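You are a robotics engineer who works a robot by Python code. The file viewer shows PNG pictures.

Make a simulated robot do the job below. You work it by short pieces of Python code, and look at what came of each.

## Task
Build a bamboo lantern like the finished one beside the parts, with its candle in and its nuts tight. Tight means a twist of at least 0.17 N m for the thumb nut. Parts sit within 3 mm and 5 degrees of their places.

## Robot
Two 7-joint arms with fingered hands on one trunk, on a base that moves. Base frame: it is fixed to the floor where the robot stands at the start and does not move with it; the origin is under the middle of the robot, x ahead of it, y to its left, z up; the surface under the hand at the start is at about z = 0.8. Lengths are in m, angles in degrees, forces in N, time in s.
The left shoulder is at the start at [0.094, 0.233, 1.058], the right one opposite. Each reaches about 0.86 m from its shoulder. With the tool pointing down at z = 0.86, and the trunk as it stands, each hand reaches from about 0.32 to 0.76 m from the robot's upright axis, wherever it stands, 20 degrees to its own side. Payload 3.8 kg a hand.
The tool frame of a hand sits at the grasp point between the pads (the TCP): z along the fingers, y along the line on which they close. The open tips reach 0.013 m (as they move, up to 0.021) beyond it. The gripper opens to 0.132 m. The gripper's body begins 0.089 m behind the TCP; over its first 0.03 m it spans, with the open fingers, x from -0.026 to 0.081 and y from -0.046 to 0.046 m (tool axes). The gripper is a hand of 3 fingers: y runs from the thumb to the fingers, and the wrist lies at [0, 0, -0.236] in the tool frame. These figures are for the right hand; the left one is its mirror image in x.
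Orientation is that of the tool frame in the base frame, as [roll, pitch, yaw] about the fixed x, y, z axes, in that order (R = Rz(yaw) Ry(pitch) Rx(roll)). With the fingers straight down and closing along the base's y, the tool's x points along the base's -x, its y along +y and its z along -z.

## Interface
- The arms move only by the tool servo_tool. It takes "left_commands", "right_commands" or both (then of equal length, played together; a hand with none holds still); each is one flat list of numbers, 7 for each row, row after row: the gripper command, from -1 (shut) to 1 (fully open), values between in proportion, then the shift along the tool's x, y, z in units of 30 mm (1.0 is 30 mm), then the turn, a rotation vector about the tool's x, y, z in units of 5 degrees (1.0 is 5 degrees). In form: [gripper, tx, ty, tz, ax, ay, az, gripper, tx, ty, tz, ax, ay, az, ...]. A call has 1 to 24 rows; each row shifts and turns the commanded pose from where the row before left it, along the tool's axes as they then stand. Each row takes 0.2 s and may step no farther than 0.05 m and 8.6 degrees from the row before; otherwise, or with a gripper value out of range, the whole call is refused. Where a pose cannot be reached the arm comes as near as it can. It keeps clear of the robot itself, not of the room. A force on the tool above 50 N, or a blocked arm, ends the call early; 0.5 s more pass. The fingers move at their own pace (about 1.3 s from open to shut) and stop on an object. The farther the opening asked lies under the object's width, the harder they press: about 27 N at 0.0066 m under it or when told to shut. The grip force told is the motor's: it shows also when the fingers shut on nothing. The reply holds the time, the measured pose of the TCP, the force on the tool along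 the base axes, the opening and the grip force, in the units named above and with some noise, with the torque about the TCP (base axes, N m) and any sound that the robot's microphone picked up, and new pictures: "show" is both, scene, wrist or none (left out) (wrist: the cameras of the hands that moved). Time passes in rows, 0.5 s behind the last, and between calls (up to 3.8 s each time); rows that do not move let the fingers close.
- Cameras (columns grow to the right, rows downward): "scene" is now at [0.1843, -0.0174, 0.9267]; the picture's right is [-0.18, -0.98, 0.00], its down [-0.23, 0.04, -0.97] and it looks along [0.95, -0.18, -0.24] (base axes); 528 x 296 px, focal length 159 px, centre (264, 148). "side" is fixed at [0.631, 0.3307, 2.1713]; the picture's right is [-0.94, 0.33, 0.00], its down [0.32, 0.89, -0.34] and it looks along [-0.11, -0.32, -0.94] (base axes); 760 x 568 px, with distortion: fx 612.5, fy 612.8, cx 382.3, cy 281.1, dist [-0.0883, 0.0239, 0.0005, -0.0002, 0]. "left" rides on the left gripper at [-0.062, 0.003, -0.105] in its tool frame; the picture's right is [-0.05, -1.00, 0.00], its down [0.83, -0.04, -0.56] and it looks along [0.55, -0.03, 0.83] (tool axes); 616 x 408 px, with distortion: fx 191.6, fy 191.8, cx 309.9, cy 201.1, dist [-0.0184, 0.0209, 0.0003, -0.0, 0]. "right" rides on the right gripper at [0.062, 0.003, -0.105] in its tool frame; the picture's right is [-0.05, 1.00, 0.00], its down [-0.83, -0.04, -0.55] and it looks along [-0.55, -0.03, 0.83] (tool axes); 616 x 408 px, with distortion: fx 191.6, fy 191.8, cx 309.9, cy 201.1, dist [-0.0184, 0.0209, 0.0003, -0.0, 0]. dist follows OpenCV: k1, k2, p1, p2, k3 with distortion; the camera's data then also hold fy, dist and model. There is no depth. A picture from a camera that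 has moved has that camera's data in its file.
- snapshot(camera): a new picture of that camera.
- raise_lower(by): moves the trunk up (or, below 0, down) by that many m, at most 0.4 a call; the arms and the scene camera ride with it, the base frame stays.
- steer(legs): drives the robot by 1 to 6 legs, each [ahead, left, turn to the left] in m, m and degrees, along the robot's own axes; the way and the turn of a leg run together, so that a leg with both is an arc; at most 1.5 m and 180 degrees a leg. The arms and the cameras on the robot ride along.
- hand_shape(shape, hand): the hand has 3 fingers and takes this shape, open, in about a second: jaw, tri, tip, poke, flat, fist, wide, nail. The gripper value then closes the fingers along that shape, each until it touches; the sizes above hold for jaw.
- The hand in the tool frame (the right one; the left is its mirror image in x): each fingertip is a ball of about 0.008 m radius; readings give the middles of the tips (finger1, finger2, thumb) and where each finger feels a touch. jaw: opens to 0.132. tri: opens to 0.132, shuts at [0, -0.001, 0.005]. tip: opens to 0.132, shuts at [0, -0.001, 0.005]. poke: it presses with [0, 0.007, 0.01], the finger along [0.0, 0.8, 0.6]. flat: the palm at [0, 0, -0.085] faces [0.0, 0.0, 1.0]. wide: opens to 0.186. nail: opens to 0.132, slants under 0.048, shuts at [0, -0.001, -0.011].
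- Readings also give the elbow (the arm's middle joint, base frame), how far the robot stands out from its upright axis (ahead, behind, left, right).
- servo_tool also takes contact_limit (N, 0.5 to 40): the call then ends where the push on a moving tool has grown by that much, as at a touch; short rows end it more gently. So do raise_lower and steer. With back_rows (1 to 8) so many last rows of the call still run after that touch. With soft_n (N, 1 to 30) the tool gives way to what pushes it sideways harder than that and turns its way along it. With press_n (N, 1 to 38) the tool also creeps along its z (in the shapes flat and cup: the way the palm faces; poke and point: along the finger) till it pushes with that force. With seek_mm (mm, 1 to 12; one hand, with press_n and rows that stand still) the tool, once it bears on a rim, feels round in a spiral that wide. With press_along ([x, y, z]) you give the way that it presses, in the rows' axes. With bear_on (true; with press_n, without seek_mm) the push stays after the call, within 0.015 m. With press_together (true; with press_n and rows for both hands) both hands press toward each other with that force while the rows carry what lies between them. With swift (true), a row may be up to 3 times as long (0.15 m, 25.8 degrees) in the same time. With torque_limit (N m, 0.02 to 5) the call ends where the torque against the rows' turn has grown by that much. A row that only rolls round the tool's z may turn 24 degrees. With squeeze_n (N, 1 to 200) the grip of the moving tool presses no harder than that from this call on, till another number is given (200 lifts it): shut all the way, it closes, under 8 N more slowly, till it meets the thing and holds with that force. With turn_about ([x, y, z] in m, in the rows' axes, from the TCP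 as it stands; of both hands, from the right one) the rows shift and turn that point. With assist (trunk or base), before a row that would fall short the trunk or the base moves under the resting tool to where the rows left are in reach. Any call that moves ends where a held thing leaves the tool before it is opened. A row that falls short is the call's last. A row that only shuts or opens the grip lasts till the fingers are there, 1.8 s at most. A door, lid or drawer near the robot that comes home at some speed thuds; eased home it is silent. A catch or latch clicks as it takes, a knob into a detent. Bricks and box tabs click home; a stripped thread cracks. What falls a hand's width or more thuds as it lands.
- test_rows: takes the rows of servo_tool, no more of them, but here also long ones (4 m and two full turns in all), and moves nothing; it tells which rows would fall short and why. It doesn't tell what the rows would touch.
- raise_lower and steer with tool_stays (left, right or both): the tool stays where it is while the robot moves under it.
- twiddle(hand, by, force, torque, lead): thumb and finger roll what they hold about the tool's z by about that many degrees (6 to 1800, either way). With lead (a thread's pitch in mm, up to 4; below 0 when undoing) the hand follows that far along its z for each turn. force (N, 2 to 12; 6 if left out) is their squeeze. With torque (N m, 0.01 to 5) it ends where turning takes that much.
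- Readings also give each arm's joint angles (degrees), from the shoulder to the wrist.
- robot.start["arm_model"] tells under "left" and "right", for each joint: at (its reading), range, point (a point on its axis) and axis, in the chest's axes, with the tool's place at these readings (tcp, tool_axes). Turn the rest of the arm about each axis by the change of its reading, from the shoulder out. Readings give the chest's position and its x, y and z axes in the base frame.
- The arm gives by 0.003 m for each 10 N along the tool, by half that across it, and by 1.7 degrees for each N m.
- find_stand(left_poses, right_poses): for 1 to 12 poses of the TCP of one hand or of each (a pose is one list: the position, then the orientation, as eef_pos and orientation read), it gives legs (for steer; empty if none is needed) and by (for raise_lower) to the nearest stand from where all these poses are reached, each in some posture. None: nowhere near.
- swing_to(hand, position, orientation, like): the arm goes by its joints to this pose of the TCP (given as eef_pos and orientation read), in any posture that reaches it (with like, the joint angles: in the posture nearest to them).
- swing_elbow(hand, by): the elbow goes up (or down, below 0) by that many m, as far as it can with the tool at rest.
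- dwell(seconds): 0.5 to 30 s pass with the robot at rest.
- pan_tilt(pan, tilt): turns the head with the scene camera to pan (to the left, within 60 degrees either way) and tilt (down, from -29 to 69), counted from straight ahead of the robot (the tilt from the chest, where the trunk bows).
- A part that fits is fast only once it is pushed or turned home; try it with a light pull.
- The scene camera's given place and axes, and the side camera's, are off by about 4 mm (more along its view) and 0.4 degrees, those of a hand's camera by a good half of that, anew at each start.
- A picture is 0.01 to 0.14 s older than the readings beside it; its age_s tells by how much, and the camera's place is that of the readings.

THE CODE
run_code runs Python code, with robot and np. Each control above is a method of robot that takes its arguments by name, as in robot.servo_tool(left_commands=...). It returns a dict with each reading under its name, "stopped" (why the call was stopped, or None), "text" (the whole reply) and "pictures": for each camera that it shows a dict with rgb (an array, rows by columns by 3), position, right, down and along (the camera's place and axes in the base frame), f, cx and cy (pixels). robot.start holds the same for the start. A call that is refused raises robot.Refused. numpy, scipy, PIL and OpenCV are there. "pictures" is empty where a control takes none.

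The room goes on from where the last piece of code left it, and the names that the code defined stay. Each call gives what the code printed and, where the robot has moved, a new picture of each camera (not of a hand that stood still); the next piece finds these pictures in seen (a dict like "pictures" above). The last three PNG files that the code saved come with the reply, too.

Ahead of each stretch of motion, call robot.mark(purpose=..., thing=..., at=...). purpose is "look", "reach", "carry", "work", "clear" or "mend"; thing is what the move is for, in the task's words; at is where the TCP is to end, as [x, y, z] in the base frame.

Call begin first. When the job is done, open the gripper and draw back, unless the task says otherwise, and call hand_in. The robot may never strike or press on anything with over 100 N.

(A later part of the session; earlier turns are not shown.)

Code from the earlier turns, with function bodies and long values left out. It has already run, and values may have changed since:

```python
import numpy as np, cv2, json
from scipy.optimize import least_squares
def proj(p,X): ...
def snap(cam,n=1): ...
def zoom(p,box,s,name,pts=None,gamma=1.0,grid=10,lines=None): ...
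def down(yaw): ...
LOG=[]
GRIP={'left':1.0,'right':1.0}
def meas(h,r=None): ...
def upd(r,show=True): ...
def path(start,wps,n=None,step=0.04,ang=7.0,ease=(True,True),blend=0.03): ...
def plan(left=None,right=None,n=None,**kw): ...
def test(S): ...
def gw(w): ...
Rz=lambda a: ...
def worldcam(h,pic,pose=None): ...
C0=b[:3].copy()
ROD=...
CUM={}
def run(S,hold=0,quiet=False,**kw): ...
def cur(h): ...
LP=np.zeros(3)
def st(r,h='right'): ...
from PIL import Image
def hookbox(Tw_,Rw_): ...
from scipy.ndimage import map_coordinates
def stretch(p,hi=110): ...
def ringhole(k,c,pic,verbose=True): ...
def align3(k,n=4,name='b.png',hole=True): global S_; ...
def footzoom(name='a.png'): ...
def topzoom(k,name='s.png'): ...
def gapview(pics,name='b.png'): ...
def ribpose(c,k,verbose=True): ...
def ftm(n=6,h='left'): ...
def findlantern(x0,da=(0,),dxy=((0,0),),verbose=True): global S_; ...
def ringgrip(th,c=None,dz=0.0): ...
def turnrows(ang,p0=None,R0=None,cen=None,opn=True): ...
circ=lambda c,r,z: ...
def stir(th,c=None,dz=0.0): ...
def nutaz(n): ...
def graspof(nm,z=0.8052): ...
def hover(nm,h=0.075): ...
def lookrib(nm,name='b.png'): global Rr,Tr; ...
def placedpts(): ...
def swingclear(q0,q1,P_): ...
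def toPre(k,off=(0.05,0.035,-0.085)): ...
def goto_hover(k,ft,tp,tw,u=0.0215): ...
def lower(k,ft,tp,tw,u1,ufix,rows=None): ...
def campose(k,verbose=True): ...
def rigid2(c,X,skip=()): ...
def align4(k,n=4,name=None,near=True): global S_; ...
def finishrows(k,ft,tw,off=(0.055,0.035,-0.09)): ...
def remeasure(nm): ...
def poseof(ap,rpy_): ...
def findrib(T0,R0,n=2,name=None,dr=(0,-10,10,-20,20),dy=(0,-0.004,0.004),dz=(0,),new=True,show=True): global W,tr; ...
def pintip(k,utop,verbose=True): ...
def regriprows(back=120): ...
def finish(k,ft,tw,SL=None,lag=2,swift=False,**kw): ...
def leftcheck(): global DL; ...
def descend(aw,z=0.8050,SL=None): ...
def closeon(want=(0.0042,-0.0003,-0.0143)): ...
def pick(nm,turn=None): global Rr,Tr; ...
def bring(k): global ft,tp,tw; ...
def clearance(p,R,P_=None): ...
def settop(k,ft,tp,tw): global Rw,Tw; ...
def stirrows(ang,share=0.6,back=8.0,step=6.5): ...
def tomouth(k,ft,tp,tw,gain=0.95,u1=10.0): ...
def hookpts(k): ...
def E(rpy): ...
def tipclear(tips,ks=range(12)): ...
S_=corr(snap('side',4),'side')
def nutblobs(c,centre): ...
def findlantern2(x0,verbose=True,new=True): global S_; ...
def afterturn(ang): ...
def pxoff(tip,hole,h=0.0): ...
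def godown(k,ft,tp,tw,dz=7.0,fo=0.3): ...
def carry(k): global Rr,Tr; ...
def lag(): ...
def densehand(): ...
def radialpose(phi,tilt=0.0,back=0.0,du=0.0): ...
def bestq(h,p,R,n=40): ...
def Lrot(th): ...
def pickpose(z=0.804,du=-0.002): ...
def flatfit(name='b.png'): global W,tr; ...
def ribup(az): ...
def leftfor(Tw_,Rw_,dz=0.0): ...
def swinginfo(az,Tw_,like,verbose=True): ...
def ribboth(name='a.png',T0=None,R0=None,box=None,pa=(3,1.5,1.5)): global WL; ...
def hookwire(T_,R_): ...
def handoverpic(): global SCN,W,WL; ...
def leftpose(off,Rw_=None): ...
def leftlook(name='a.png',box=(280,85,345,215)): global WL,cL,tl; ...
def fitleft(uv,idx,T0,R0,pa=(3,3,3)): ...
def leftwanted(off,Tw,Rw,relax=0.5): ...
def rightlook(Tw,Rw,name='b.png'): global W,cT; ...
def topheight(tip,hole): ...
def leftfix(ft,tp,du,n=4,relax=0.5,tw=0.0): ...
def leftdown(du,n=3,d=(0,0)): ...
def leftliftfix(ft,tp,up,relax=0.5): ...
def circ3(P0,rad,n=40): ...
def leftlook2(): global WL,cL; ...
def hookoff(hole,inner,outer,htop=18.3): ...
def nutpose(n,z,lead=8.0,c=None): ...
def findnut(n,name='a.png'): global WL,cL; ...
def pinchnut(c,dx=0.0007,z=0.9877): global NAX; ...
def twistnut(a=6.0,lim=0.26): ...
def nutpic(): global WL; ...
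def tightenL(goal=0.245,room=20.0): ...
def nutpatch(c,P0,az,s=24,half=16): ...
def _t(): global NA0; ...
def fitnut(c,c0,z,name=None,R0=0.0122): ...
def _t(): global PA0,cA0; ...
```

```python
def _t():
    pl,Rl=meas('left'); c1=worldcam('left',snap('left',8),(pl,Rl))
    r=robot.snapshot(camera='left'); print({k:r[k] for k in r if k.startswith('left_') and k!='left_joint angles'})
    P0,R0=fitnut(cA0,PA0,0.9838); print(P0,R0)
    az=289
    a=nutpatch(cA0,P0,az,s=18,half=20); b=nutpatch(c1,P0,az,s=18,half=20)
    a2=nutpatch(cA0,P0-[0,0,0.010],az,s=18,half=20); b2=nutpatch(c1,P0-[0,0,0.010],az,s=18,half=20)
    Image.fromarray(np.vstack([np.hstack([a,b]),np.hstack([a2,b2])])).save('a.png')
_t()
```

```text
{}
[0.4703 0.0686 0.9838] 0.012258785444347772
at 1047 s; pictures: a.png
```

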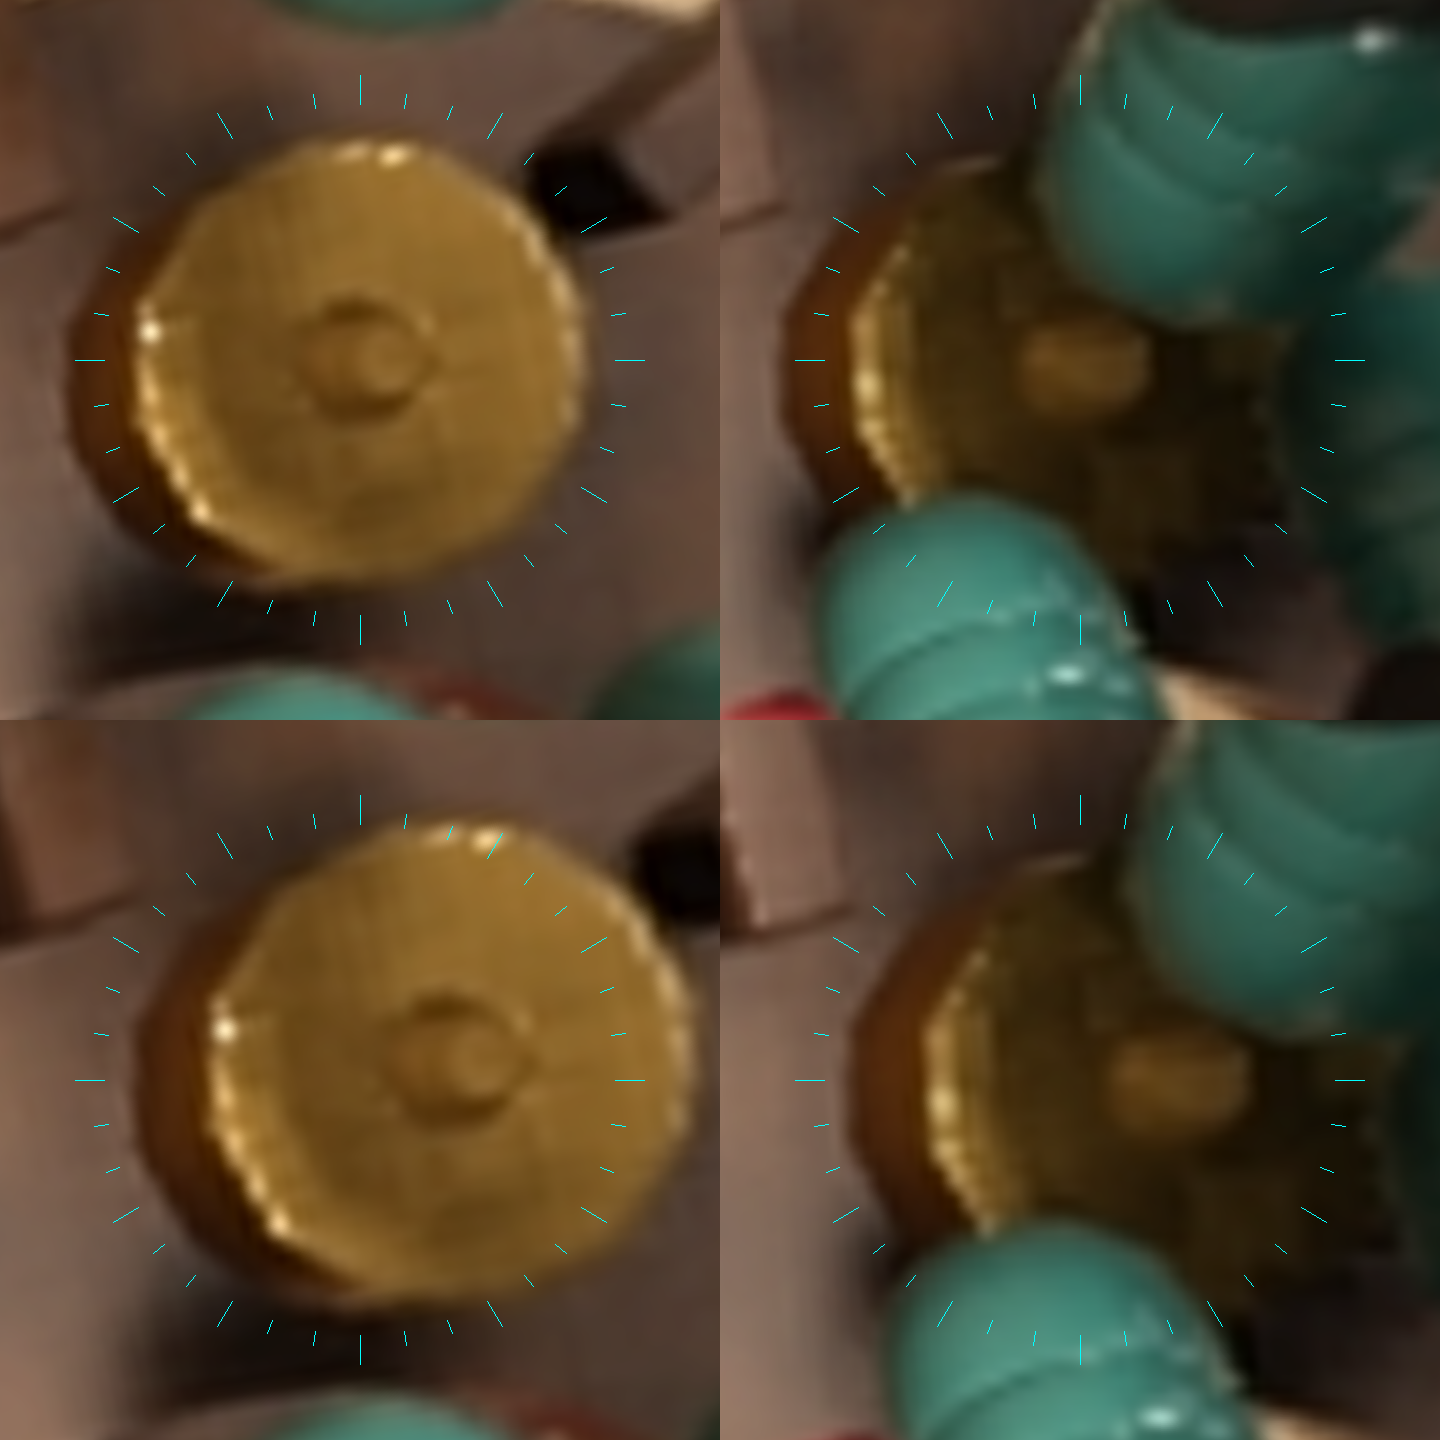

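```python
def _t():
    a=nutpic(); r=twistnut(3.0,0.12); b=nutpic(); Image.fromarray(np.hstack([a,b])).save('a.png'); print(r['left_orientation'])
_t()
```

```text
1048.1 [0.4686, 0.0662, 0.9902] w 0.0132 g 21.9 F [-6.3, -0.1, 6.8] [[-11.7, 18.0, 5.7], [12.3, 5.3, 1.9], [0.4, -7.8, -0.4]] touch [[-11.5, 14.5, 5.9], [7.3, 4.0, 7.9], [-3.3, -7.6, 9.0]]
  turned 2.6 T [-0.17, 0.05, 0.15] None []
[-179.5, 0.0, -162.6]
at 1048 s; pictures: scene, side, a.png
```

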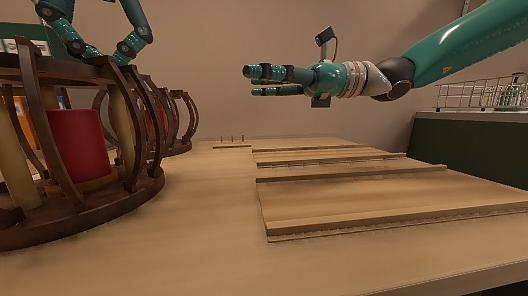

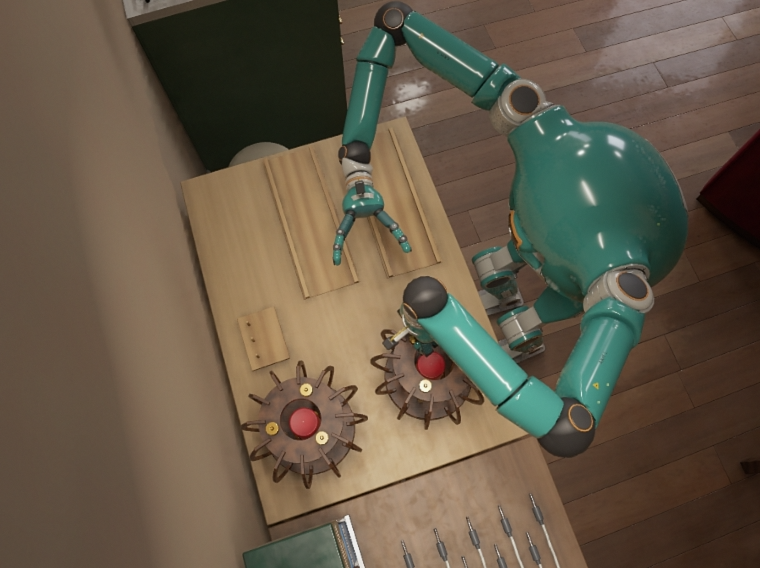

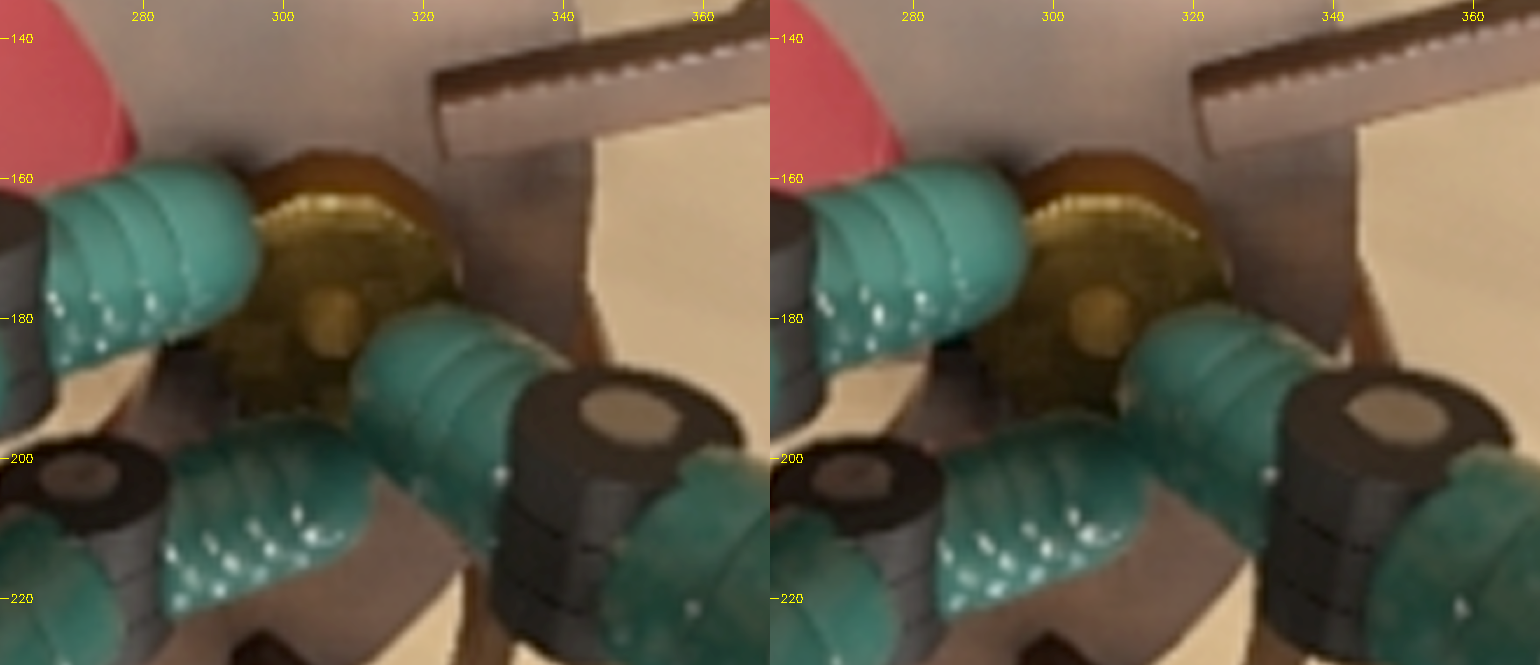

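```python
def _t():
    for i in [100,101,137,138,139,140,141,142,160,161,162,166,181,182,183,185,187,189,190,105,106,145,146]:
        r=LOG[i]; print(i,r['right_torque'][2],end=' '); st(r,'right')
_t()
```

```text
100 0.23 330.3 [0.4257, 0.179, 0.9733] w 0.012 g 18.0 F [0.1, -2.8, -0.6] [[12.7, 10.5, -11.2], [-12.3, 14.5, -10.4], [-0.1, -19.5, -11.8]] touch [[8.0, 3.4, -5.4], [-6.4, 10.5, -2.5], [-0.5, -14.1, -11.7]]
101 0.24 331.3 [0.4255, 0.1784, 0.9742] w 0.0121 g 18.0 F [-0.5, -0.5, 0.0] [[12.7, 10.5, -11.2], [-12.3, 14.5, -10.4], [-0.1, -19.5, -11.8]] touch [[7.1, 4.9, -6.3], [-6.9, 9.8, -3.1], [0.6, -13.4, -11.3]]
137 0.05 410.7 [0.5025, 0.1252, 0.9739] w 0.0152 g 13.7 F [-0.5, -0.5, -0.2] [[12.1, 14.6, -10.9], [-12.6, 13.9, -11.2], [0.2, -17.9, -11.2]] touch [[6.4, 10.1, -5.9], [-6.8, 8.6, -5.6], [2.6, -11.8, -9.5]]
138 0.17 415.9 [0.5026, 0.1248, 0.9741] w 0.0144 g 19.9 F [4.6, 1.0, 0.1] [[12.3, 15.0, -10.4], [-12.0, 14.6, -10.3], [-0.1, -19.8, -12.3]] touch [[7.3, 8.1, -4.9], [-7.7, 10.3, -5.0], [-1.3, -12.3, -8.9]]
139 0.19 418.1 [0.5038, 0.124, 0.9729] w 0.0136 g 20.1 F [4.5, -0.6, -0.3] [[12.0, 11.8, -11.0], [-12.0, 14.6, -10.3], [-0.1, -19.8, -12.3]] touch [[7.5, 7.0, -4.7], [-7.5, 9.6, -4.9], [-1.7, -13.5, -8.4]]
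140 0.23 419.8 [0.5041, 0.1236, 0.9725] w 0.0137 g 20.2 F [5.7, -2.8, 1.1] [[12.5, 11.0, -11.2], [-11.3, 15.5, -10.5], [0.3, -17.5, -12.0]] touch [[6.8, 6.6, -4.5], [-6.2, 10.8, -4.9], [-0.2, -11.6, -11.0]]
141 0.27 423.2 [0.5034, 0.1244, 0.9735] w 0.0138 g 19.9 F [5.6, -2.9, 1.9] [[12.5, 11.0, -11.2], [-11.3, 15.5, -10.5], [0.3, -17.5, -12.0]] touch [[6.8, 6.0, -5.4], [-6.8, 10.9, -5.6], [0.4, -11.8, -11.4]]
142 0.02 428.3 [0.5028, 0.1219, 0.9745] w 0.0292 g 0.0 F [0.4, 1.2, -0.2] [[11.9, 22.7, -11.6], [-13.2, 22.7, -9.0], [0.4, -23.9, -12.1]] touch None
160 0.07 487.5 [0.4087, 0.09, 0.975] w 0.0161 g 7.6 F [-2.1, -2.4, 0.3] [[11.8, 14.9, -11.6], [-11.3, 14.9, -11.4], [0.1, -18.5, -11.8]] touch [[7.0, 9.5, -5.7], [-7.5, 9.3, -5.8], [1.1, -11.5, -11.7]]
161 0.0 488.4 [0.4094, 0.0901, 0.9738] w 0.0164 g 8.4 F [-1.8, -0.3, 3.3] [[11.8, 14.9, -11.6], [-11.3, 14.9, -11.4], [0.1, -18.5, -11.8]] touch [[6.7, 9.2, -5.8], [-6.9, 8.8, -5.5], [1.1, -13.3, -11.7]]
162 0.02 492.0 [0.4092, 0.0891, 0.9729] w 0.0161 g 8.1 F [0.1, -2.4, 0.3] [[12.4, 14.8, -11.0], [-11.9, 14.0, -10.9], [0.1, -18.4, -12.6]] touch [[6.5, 10.9, -10.1], [-8.1, 8.5, -11.2], [1.2, -11.0, -12.3]]
166 0.04 505.0 [0.4088, 0.091, 0.974] w 0.0148 g 7.9 F [-0.1, 0.2, 3.0] [[11.2, 14.9, -10.1], [-12.2, 14.8, -11.3], [0.5, -17.4, -11.3]] touch [[7.0, 9.4, -4.3], [-7.5, 8.7, -4.6], [-0.3, -11.2, -11.8]]
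181 0.0 542.7 [0.4081, 0.0894, 0.9731] w 0.0171 g 16.0 F [-1.1, -1.5, 0.2] [[12.4, 14.3, -11.1], [-11.9, 16.3, -11.4], [0.5, -18.5, -12.2]] touch [[6.8, 9.3, -6.5], [-7.8, 10.2, -7.4], [-1.1, -11.9, -11.8]]
182 -0.08 544.9 [0.4109, 0.091, 0.974] w 0.0153 g 16.4 F [-1.0, 1.0, -0.5] [[11.9, 14.0, -11.8], [-11.9, 16.3, -11.4], [0.2, -17.9, -12.4]] touch [[7.1, 8.8, -4.8], [-7.4, 10.9, -7.0], [-2.0, -12.0, -8.9]]
183 0.15 549.4 [0.4103, 0.0913, 0.9731] w 0.0145 g 20.0 F [1.1, 1.6, 0.1] [[11.8, 13.2, -11.0], [-11.9, 16.3, -11.4], [0.2, -17.9, -12.4]] touch [[7.7, 8.4, -4.8], [-8.2, 11.1, -5.9], [-2.9, -12.1, -7.8]]
185 0.18 553.1 [0.4105, 0.0922, 0.9733] w 0.014 g 20.0 F [1.9, 2.1, 0.7] [[12.1, 12.3, -11.5], [-12.1, 17.5, -10.6], [-0.1, -17.5, -12.4]] touch [[5.9, 6.5, -4.9], [-6.8, 12.5, -6.0], [-0.5, -11.5, -9.9]]
187 0.19 556.4 [0.41, 0.0931, 0.9728] w 0.0148 g 19.9 F [3.4, 2.6, 0.6] [[11.9, 12.4, -11.5], [-12.1, 17.5, -10.6], [-0.1, -17.5, -12.4]] touch [[7.4, 7.0, -4.9], [-7.1, 11.9, -6.1], [-0.1, -11.6, -12.1]]
189 0.26 559.9 [0.4105, 0.0928, 0.9729] w 0.0145 g 20.1 F [4.6, 3.3, -0.5] [[11.5, 12.1, -11.0], [-12.1, 17.5, -10.6], [-0.1, -17.5, -12.4]] touch [[6.3, 5.7, -5.2], [-7.8, 12.3, -5.9], [-0.6, -11.3, -12.2]]
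190 0.01 568.0 [0.4124, 0.0923, 0.9726] w 0.0289 g 0.1 F [0.1, -0.6, -0.1] [[11.8, 22.8, -11.3], [-12.1, 23.7, -10.8], [0.2, -23.8, -11.1]] touch None
105 0.01 339.9 [0.7702, -0.0736, 0.806] w 0.0346 g 0.1 F [-0.5, -0.5, -0.2] [[12.1, 26.0, -10.9], [-12.2, 24.7, -9.6], [-0.7, -27.6, -13.0]] touch [None, [-12.0, 20.8, -2.0], None]
106 0.01 341.8 [0.7689, -0.0722, 0.8044] w 0.0152 g 7.7 F [-0.5, -0.3, 3.7] [[12.5, 16.7, -11.1], [-12.3, 12.9, -11.5], [0.0, -19.2, -12.4]] touch [[8.7, 11.4, -7.8], [-7.3, 7.3, -5.3], [1.1, -11.9, -11.4]]
145 0.0 438.4 [0.7597, -0.0371, 0.8055] w 0.0319 g 0.1 F [-0.6, -1.3, 2.7] [[12.4, 23.1, -10.6], [-11.4, 23.0, -10.7], [0.3, -24.3, -12.0]] touch [[12.9, 18.5, -3.7], [-9.9, 18.5, -3.1], None]
146 0.01 439.5 [0.7599, -0.0369, 0.8051] w 0.0178 g 7.9 F [1.0, 0.2, 3.1] [[12.1, 17.2, -10.5], [-11.5, 13.4, -11.5], [0.0, -21.3, -12.1]] touch [[10.8, 16.4, -5.1], [-8.7, 6.5, -11.1], [1.2, -16.7, -5.0]]
at 1048 s; pictures: none, as the robot has not moved
```

```python
def _t():
    global PA1
    pc,Rcm,g=cur('left'); cA=np.array([0.4705,0.0693]); R=down(289+11-90)
    top=np.r_[cA,1.020]-R[:,1]*0.001
    robot.mark(purpose='clear',thing='thumb nut',at=[float(x) for x in top])
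    S=[(pc+[0,0,0.001],Rcm,gw(0.020)),(pc+[0,0,0.003],Rcm,gw(0.028))]
    S+=path(S[-1],[(np.r_[pc[:2],1.002],Rcm,gw(0.040)),(top,R,gw(0.06))],blend=0.008,step=0.02)
    r=run({'left':S},quiet=True); st(r,'left')
    robot.mark(purpose='reach',thing='thumb nut',at=[float(cA[0]),float(cA[1]),0.9737])
    r=upd(robot.hand_shape(shape='nail',hand='left'),False); GRIP['left']=1.0; st(r,'left')
    g=gw(0.028); S=[(top,R,0.55),(top-[0,0,0.002],R,0.2),(top-[0,0,0.005],R,-0.15),(top-[0,0,0.010],R,-0.45),(top-[0,0,0.017],R,g),(top-[0,0,0.024],R,g),(top-[0,0,0.028],R,g)]
    r=run({'left':S},quiet=True); st(r,'left'); print(r['left_orientation'],r['stopped'])
    pl,Rl=meas('left'); c=worldcam('left',snap('left',6),(pl,Rl)); PA1,R_=fitnut(c,np.r_[cA,0],0.9838); print(PA1,R_,Rl.T@(PA1-pl)*1e3)
    u=proj(c,PA1)[0]; zoom(stretch(c,220),(u[0]-70,u[1]-50,u[0]+70,u[1]+60),8,'a.png',None,0.8,20,[proj(c,circ3(PA1,R_))])
    globals()['cA1']=c
_t()
```

```text
1049.9 [0.4707, 0.0701, 1.0211] w 0.0592 g 0.0 F [-0.6, -0.1, 0.2] [[-12.3, 36.9, 5.0], [11.8, 37.5, 4.7], [0.0, -39.6, 4.5]] touch None
1050.8 [0.4707, 0.0703, 1.021] w 0.1314 g 0.1 F [0.6, -0.7, 0.3] [[-12.6, 73.2, 6.1], [12.6, 72.6, 5.7], [-0.4, -73.1, 5.1]] touch None
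1053.5 [0.4686, 0.069, 0.9933] w 0.0299 g 7.1 F [0.0, 0.4, 0.6] [[-11.7, 20.7, -10.6], [13.3, 20.8, -11.3], [0.1, -26.2, -12.9]] touch None
[-179.8, 0.0, -149.7] None
[0.4701 0.0682 0.9838] 0.01247009709824458 [-0.9544 -1.4018  9.505 ]
at 1053 s; pictures: scene, left, side, a.png
```

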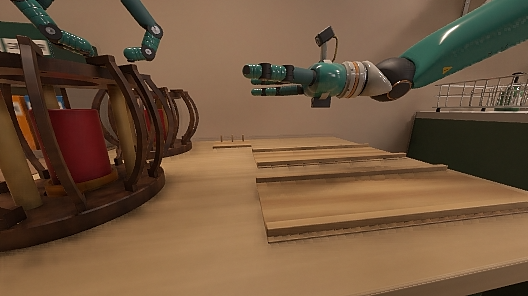

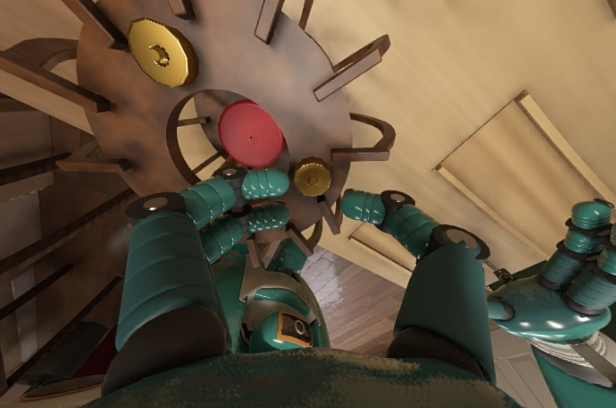

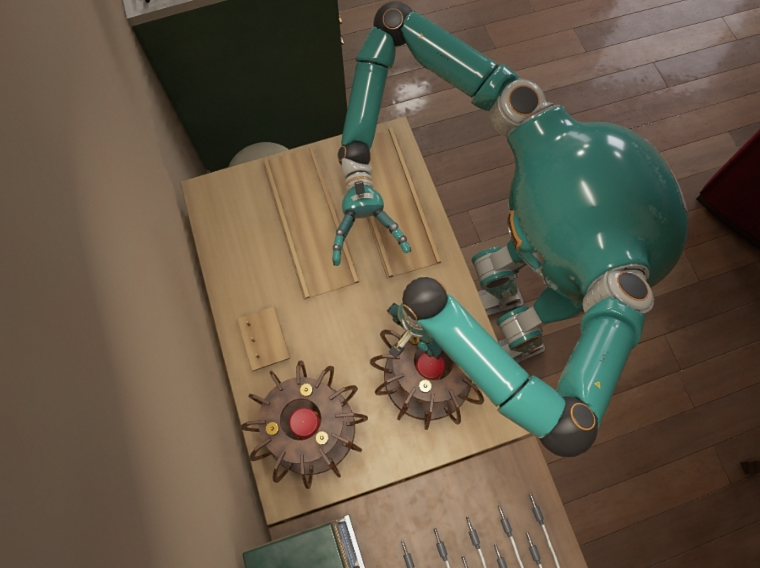

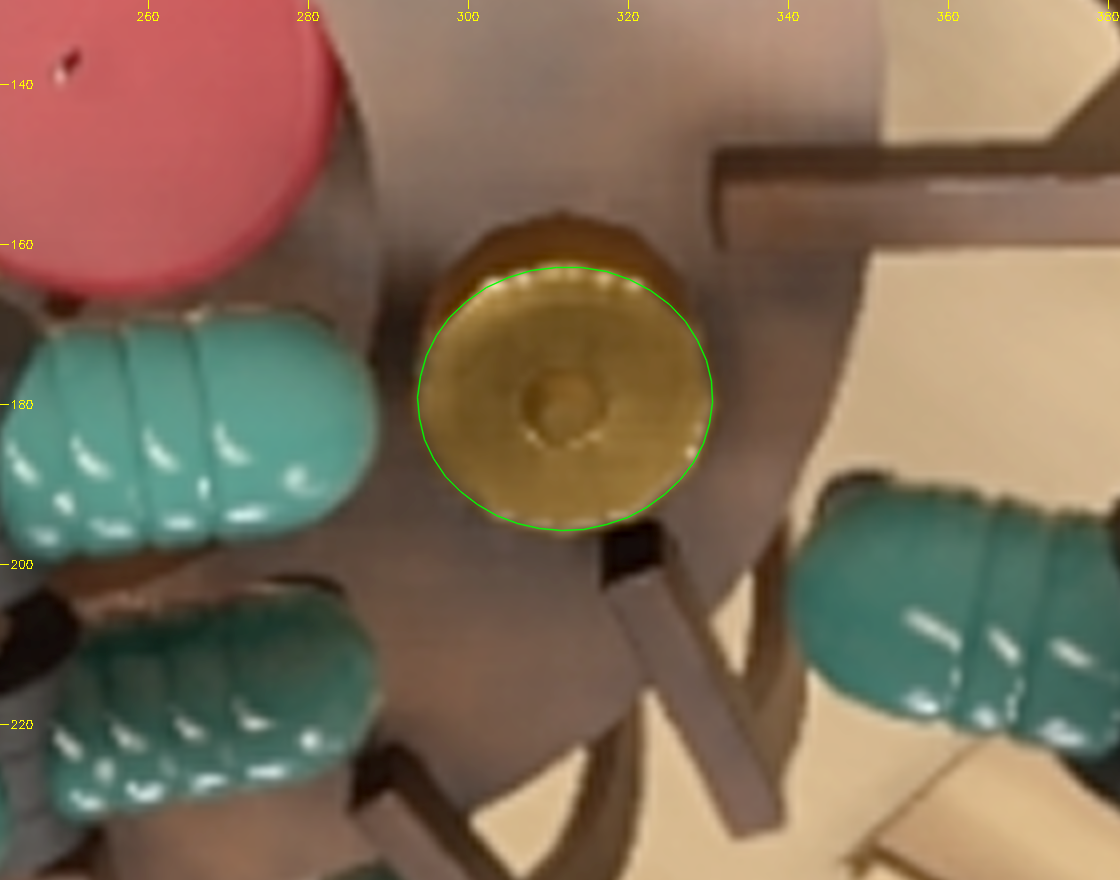

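```python
def nailpinch(c,thdir,z=0.9738):
    global NAX
    pl,Rl=meas('left'); pc,Rcm,g=cur('left'); R=down(thdir-90); p=np.r_[c[:2],z]-R[:,1]*0.0003+0.4*(pc-pl)*[1,1,0]
    S=[(np.r_[p[:2],pc[2]-0.003],R,g),(np.r_[p[:2],0.5*(pc[2]+z)],R,g),(p+[0,0,0.003],R,g),(p,R,g)]
    r=run({'left':S},quiet=True,contact_limit=3); st(r,'left')
    if r['stopped']: CUM.pop('left',None); print(r['stopped']); return False
    if r.get('left_touch') is not None or abs(r['left_ft_force'][2])>2: return False
    pl,Rl=meas('left'); e=np.r_[c[:2],z]-R[:,1]*0.0003-pl; print('  off',(Rl.T@e*1e3).round(1)); p=p+0.5*e*[1,1,0]
    r=run({'left':[(p,R,gw(0.022)),(p,R,gw(0.016)),(p,R,gw(0.009)),(p,R,gw(0.006))]},squeeze_n=20,quiet=True); st(r,'left'); print('  T',r['left_torque'],r['left_orientation']); NAX=p+R[:,1]*0.0003; return True
def _t():
    pl,Rl=meas('left'); c=pl+Rl[:,0]*-0.0018+Rl[:,1]*-0.0005
    if nailpinch(c,298.5):
        Image.fromarray(nutpic()).save('a.png')
_t()
```

```text
1054.7 [0.4703, 0.0714, 0.9751] w 0.028 g 0.1 F [0.0, 0.0, -0.2] [[-11.6, 22.2, -11.3], [12.1, 21.8, -10.8], [-0.2, -23.7, -11.9]] touch None
  off [ 0.8 -2.   1.3]
1056.2 [0.4711, 0.0677, 0.9762] w 0.0154 g 19.4 F [1.0, -1.3, 0.8] [[-12.1, 17.4, -10.6], [11.9, 13.0, -13.7], [0.5, -17.2, -12.3]] touch [[-8.3, 10.8, -4.8], [8.1, 7.1, -5.7], [-4.4, -11.3, -5.0]]
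  T [0.0, -0.01, 0.01] [-179.7, 0.1, -151.2]
at 1056 s; pictures: scene, left, side, a.png
```

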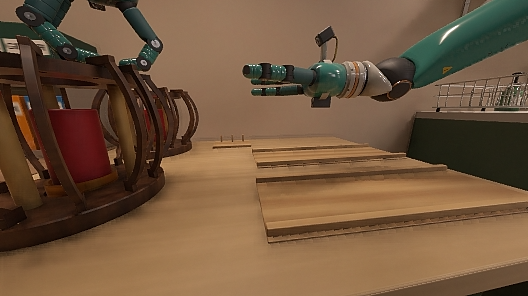

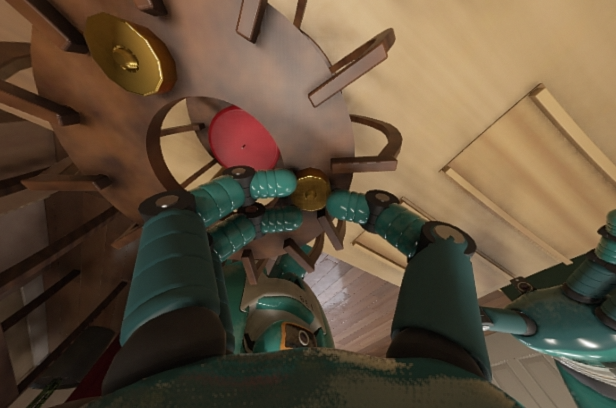

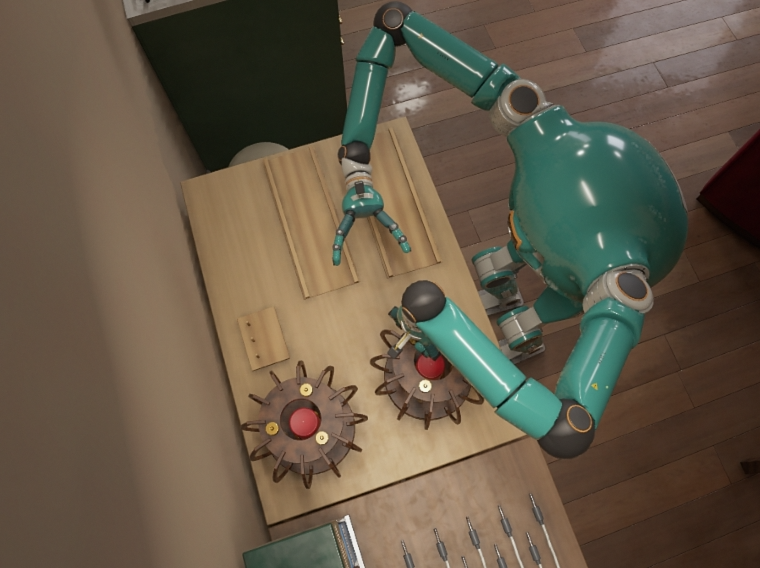

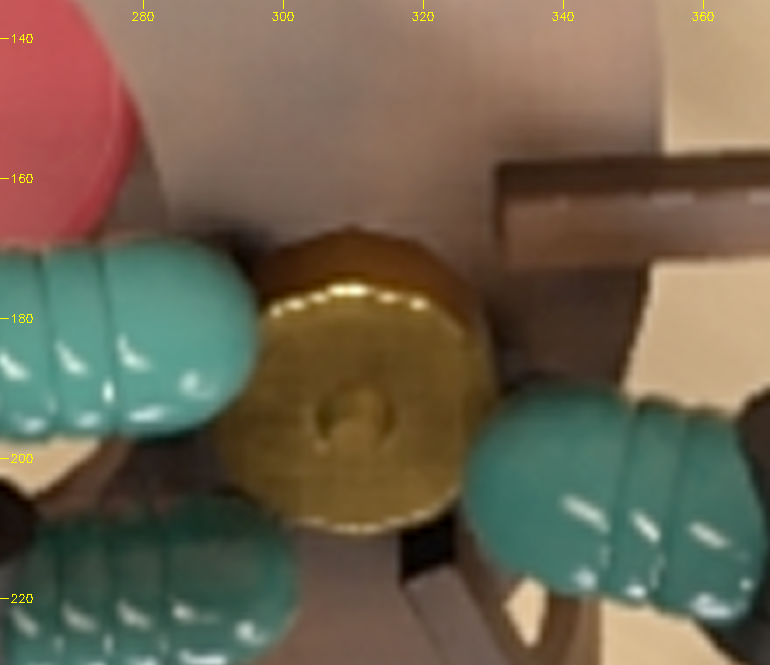

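```python
def _t():
    robot.mark(purpose='work',thing='thumb nut',at=[float(x) for x in cur('left')[0]])
    tightenL(0.235,18.0)
_t()
```

```text
1058.1 [0.4687, 0.0699, 0.9756] w 0.0145 g 20.5 F [-2.8, -2.0, 2.1] [[-11.9, 17.1, -10.9], [11.4, 11.4, -12.7], [0.5, -17.2, -12.3]] touch [[-9.2, 11.4, -6.8], [7.1, 6.8, -8.0], [-4.2, -10.7, -5.5]]
  turned 8.8 T [-0.03, -0.06, 0.17] None []
1059.5 [0.4692, 0.0685, 0.9758] w 0.0126 g 19.8 F [-3.9, -0.3, 5.6] [[-12.2, 18.2, -10.6], [11.6, 10.3, -13.3], [0.2, -15.3, -11.9]] touch [[-9.0, 12.8, -6.5], [6.5, 4.6, -7.9], [-1.4, -9.8, -5.9]]
  turned 8.8 T [0.01, -0.01, 0.26] None []
used 18.0
at 1059 s; pictures: scene, right, left, side, a.png
```

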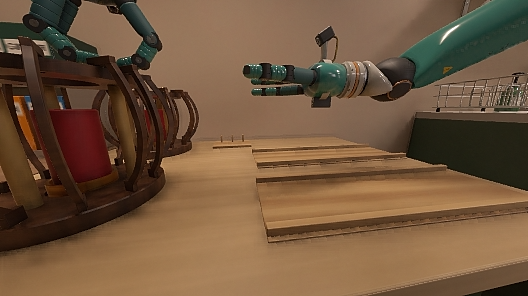

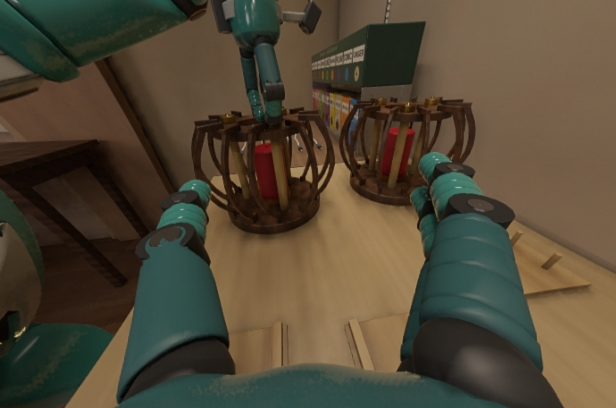

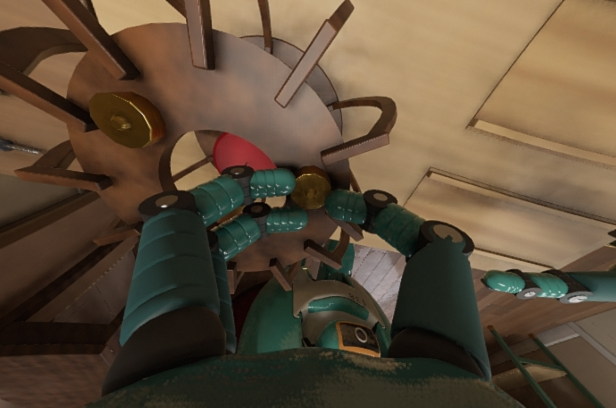

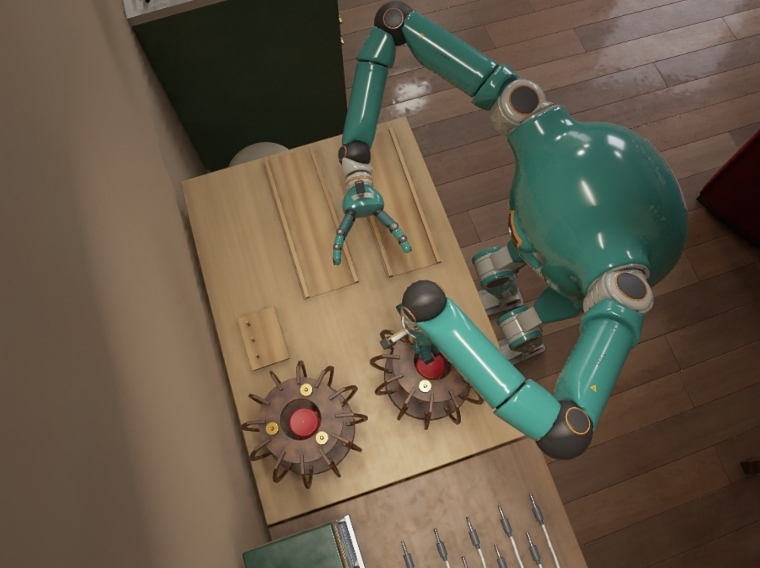

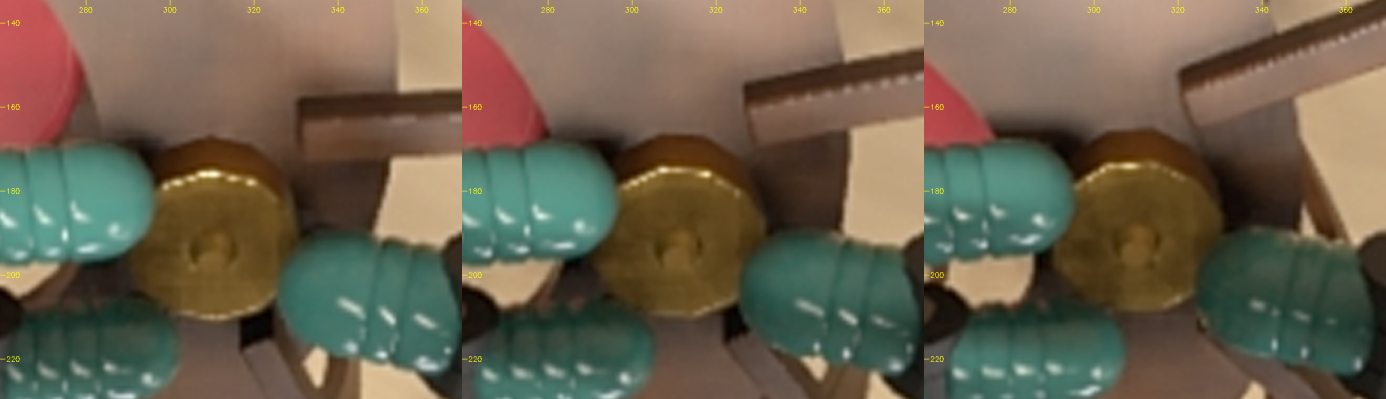

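```python
def _t():
    global PC1,cC1
    pc,Rcm,g=cur('left'); cC=np.r_[(ROD['C']-ROD['A'])[:2]+[0.4705,0.0690]]; R=down(169+10-90); g=gw(0.028)
    end=np.r_[cC,0.9925]
    robot.mark(purpose='clear',thing='thumb nut',at=[float(pc[0]),float(pc[1]),1.003])
    S=[(pc+[0,0,0.001],Rcm,gw(0.019)),(pc+[0,0,0.002],Rcm,gw(0.024)),(pc+[0,0,0.004],Rz(3)@Rcm,gw(0.026)),(pc+[0,0,0.011],Rz(4)@Rcm,g),(pc+[0,0,0.022],Rz(3)@Rcm,g)]
    S2=path(S[-1],[(np.r_[pc[:2]+0.1*(cC-pc[:2]),1.005],Rz(-8)@Rcm,g),(np.r_[cC,1.005],Rz(4)@R,g),(end,R,g)],ang=8.0,blend=0.008,ease=(False,True))
    print(len(S2),[round(float(s[0][2]),3) for s in S2])
    robot.mark(purpose='reach',thing='thumb nut',at=[float(cC[0]),float(cC[1]),0.974])
    r=run({'left':S+S2},quiet=True); st(r,'left'); print(r['left_orientation'],r['stopped'],r['left_joint angles'])
    pl,Rl=meas('left'); cC1=worldcam('left',snap('left',6),(pl,Rl)); PC1,R_=fitnut(cC1,np.r_[cC,0],0.9838); PC1,R_=fitnut(cC1,PC1,0.9838); print(cC,PC1,R_,Rl.T@(PC1-pl)*1e3)
    u=proj(cC1,PC1)[0]; zoom(stretch(cC1,220),(u[0]-70,u[1]-50,u[0]+70,u[1]+60),8,'a.png',None,0.8,20,[proj(cC1,circ3(PC1,R_))])
_t()
```

```text
15 [1.002, 1.005, 1.005, 1.005, 1.005, 1.005, 1.005, 1.005, 1.005, 1.005, 1.005, 1.005, 1.003, 0.997, 0.993]
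1063.9 [0.3956, 0.1333, 0.9921] w 0.0289 g 0.0 F [-0.1, 0.3, 0.6] [[-12.1, 22.4, -10.4], [11.8, 22.2, -10.8], [0.3, -22.5, -12.4]] touch None
[179.8, 0.1, 89.2] None [127.3, 85.1, -67.2, 124.2, -62.6, 99.0, -109.5]
[0.3965 0.1317] [0.3972 0.1344 0.9838] 0.011815788270149672 [1.1679 1.605  8.3036]
at 1064 s; pictures: scene, left, side, a.png
```

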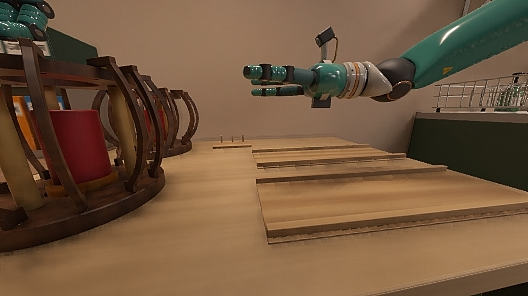

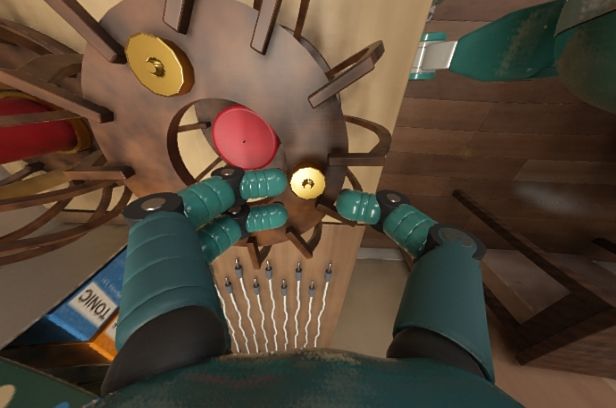

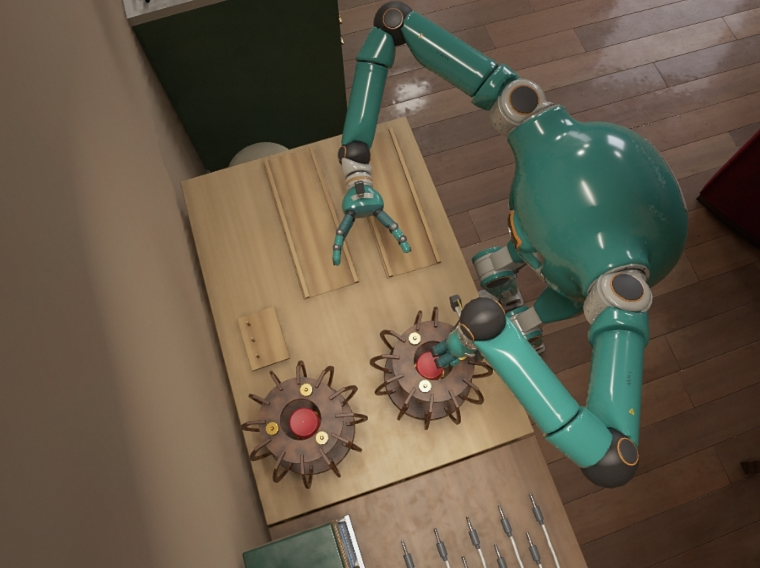

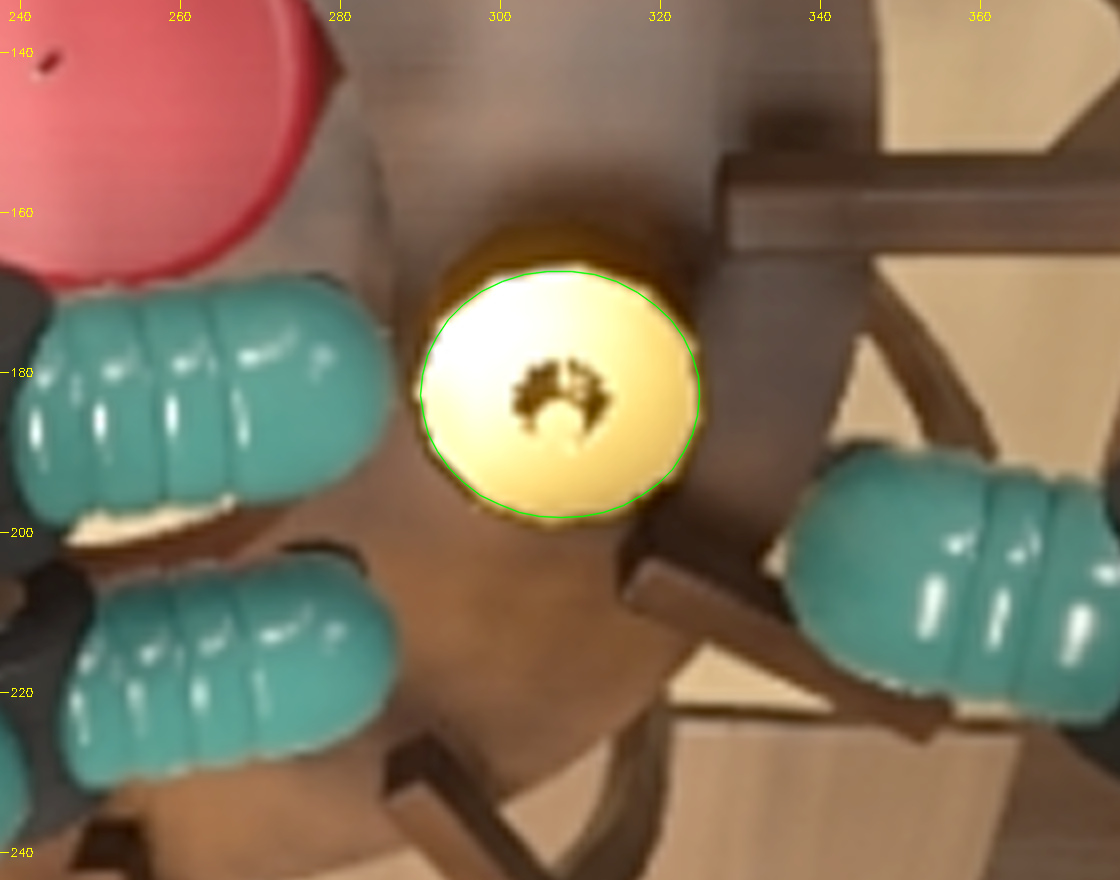

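```python
def topview(c,z=0.9837,cen=None,half=0.125,s=4.4):
    cen=C0 if cen is None else cen
    g=np.arange(-half*1e3,half*1e3,1/s); X,Y=np.meshgrid(g,-g); Pw=np.c_[cen[0]+X.ravel()*1e-3,cen[1]+Y.ravel()*1e-3,np.full(X.size,z)]
    U=proj(c,Pw).astype(np.float32); front=((Pw-c['position'])@c['along'])>0.01; U[~front]=-10
    im=stretch(c,200); im=im['rgb'] if isinstance(im,dict) else im
    im=np.ascontiguousarray(cv2.remap(im,U[:,0].reshape(X.shape),U[:,1].reshape(X.shape),cv2.INTER_CUBIC))
    f=lambda P_:np.c_[(P_[:,0]-cen[0]+half)*1e3*s,(half-(P_[:,1]-cen[1]))*1e3*s]
    return im,f
def _t():
    print(findlantern2(LP))
    out=[]
    for c,Pn,n in ((cA1,PA1,'A'),(cC1,PC1,'C')):
        d=np.r_[(Pn-ROD[n])[:2],0]; im,f=topview(c,cen=C0+d,s=3.2)
        for k in range(12):
            B=hookpts(k)+d; cv2.polylines(im,[(f(B)*16).astype(np.int32)],False,(0,255,0),1,cv2.LINE_AA,4); cv2.putText(im,str(k),tuple(f(B[1:2]+(B[1]-B[0])*0.3)[0].astype(int).tolist()),0,0.6,(255,255,0),1)
        out.append(im)
    Image.fromarray(np.hstack(out)).save('a.png')
    u=proj(S_,C0+[0,0,0.12])[0]; zoom(stretch(S_,220),(u[0]-75,u[1]-75,u[0]+75,u[1]+75),7,'b.png',None,0.8,20)
_t()
```

```text
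lantern [-13.39   8.39 290.26] nuts [0, 1] [[0.03, 0.07], [-0.03, -0.07]] holes 0 []
[-13.3932   8.39   290.2556]
at 1064 s; pictures: a.png, b.png
```

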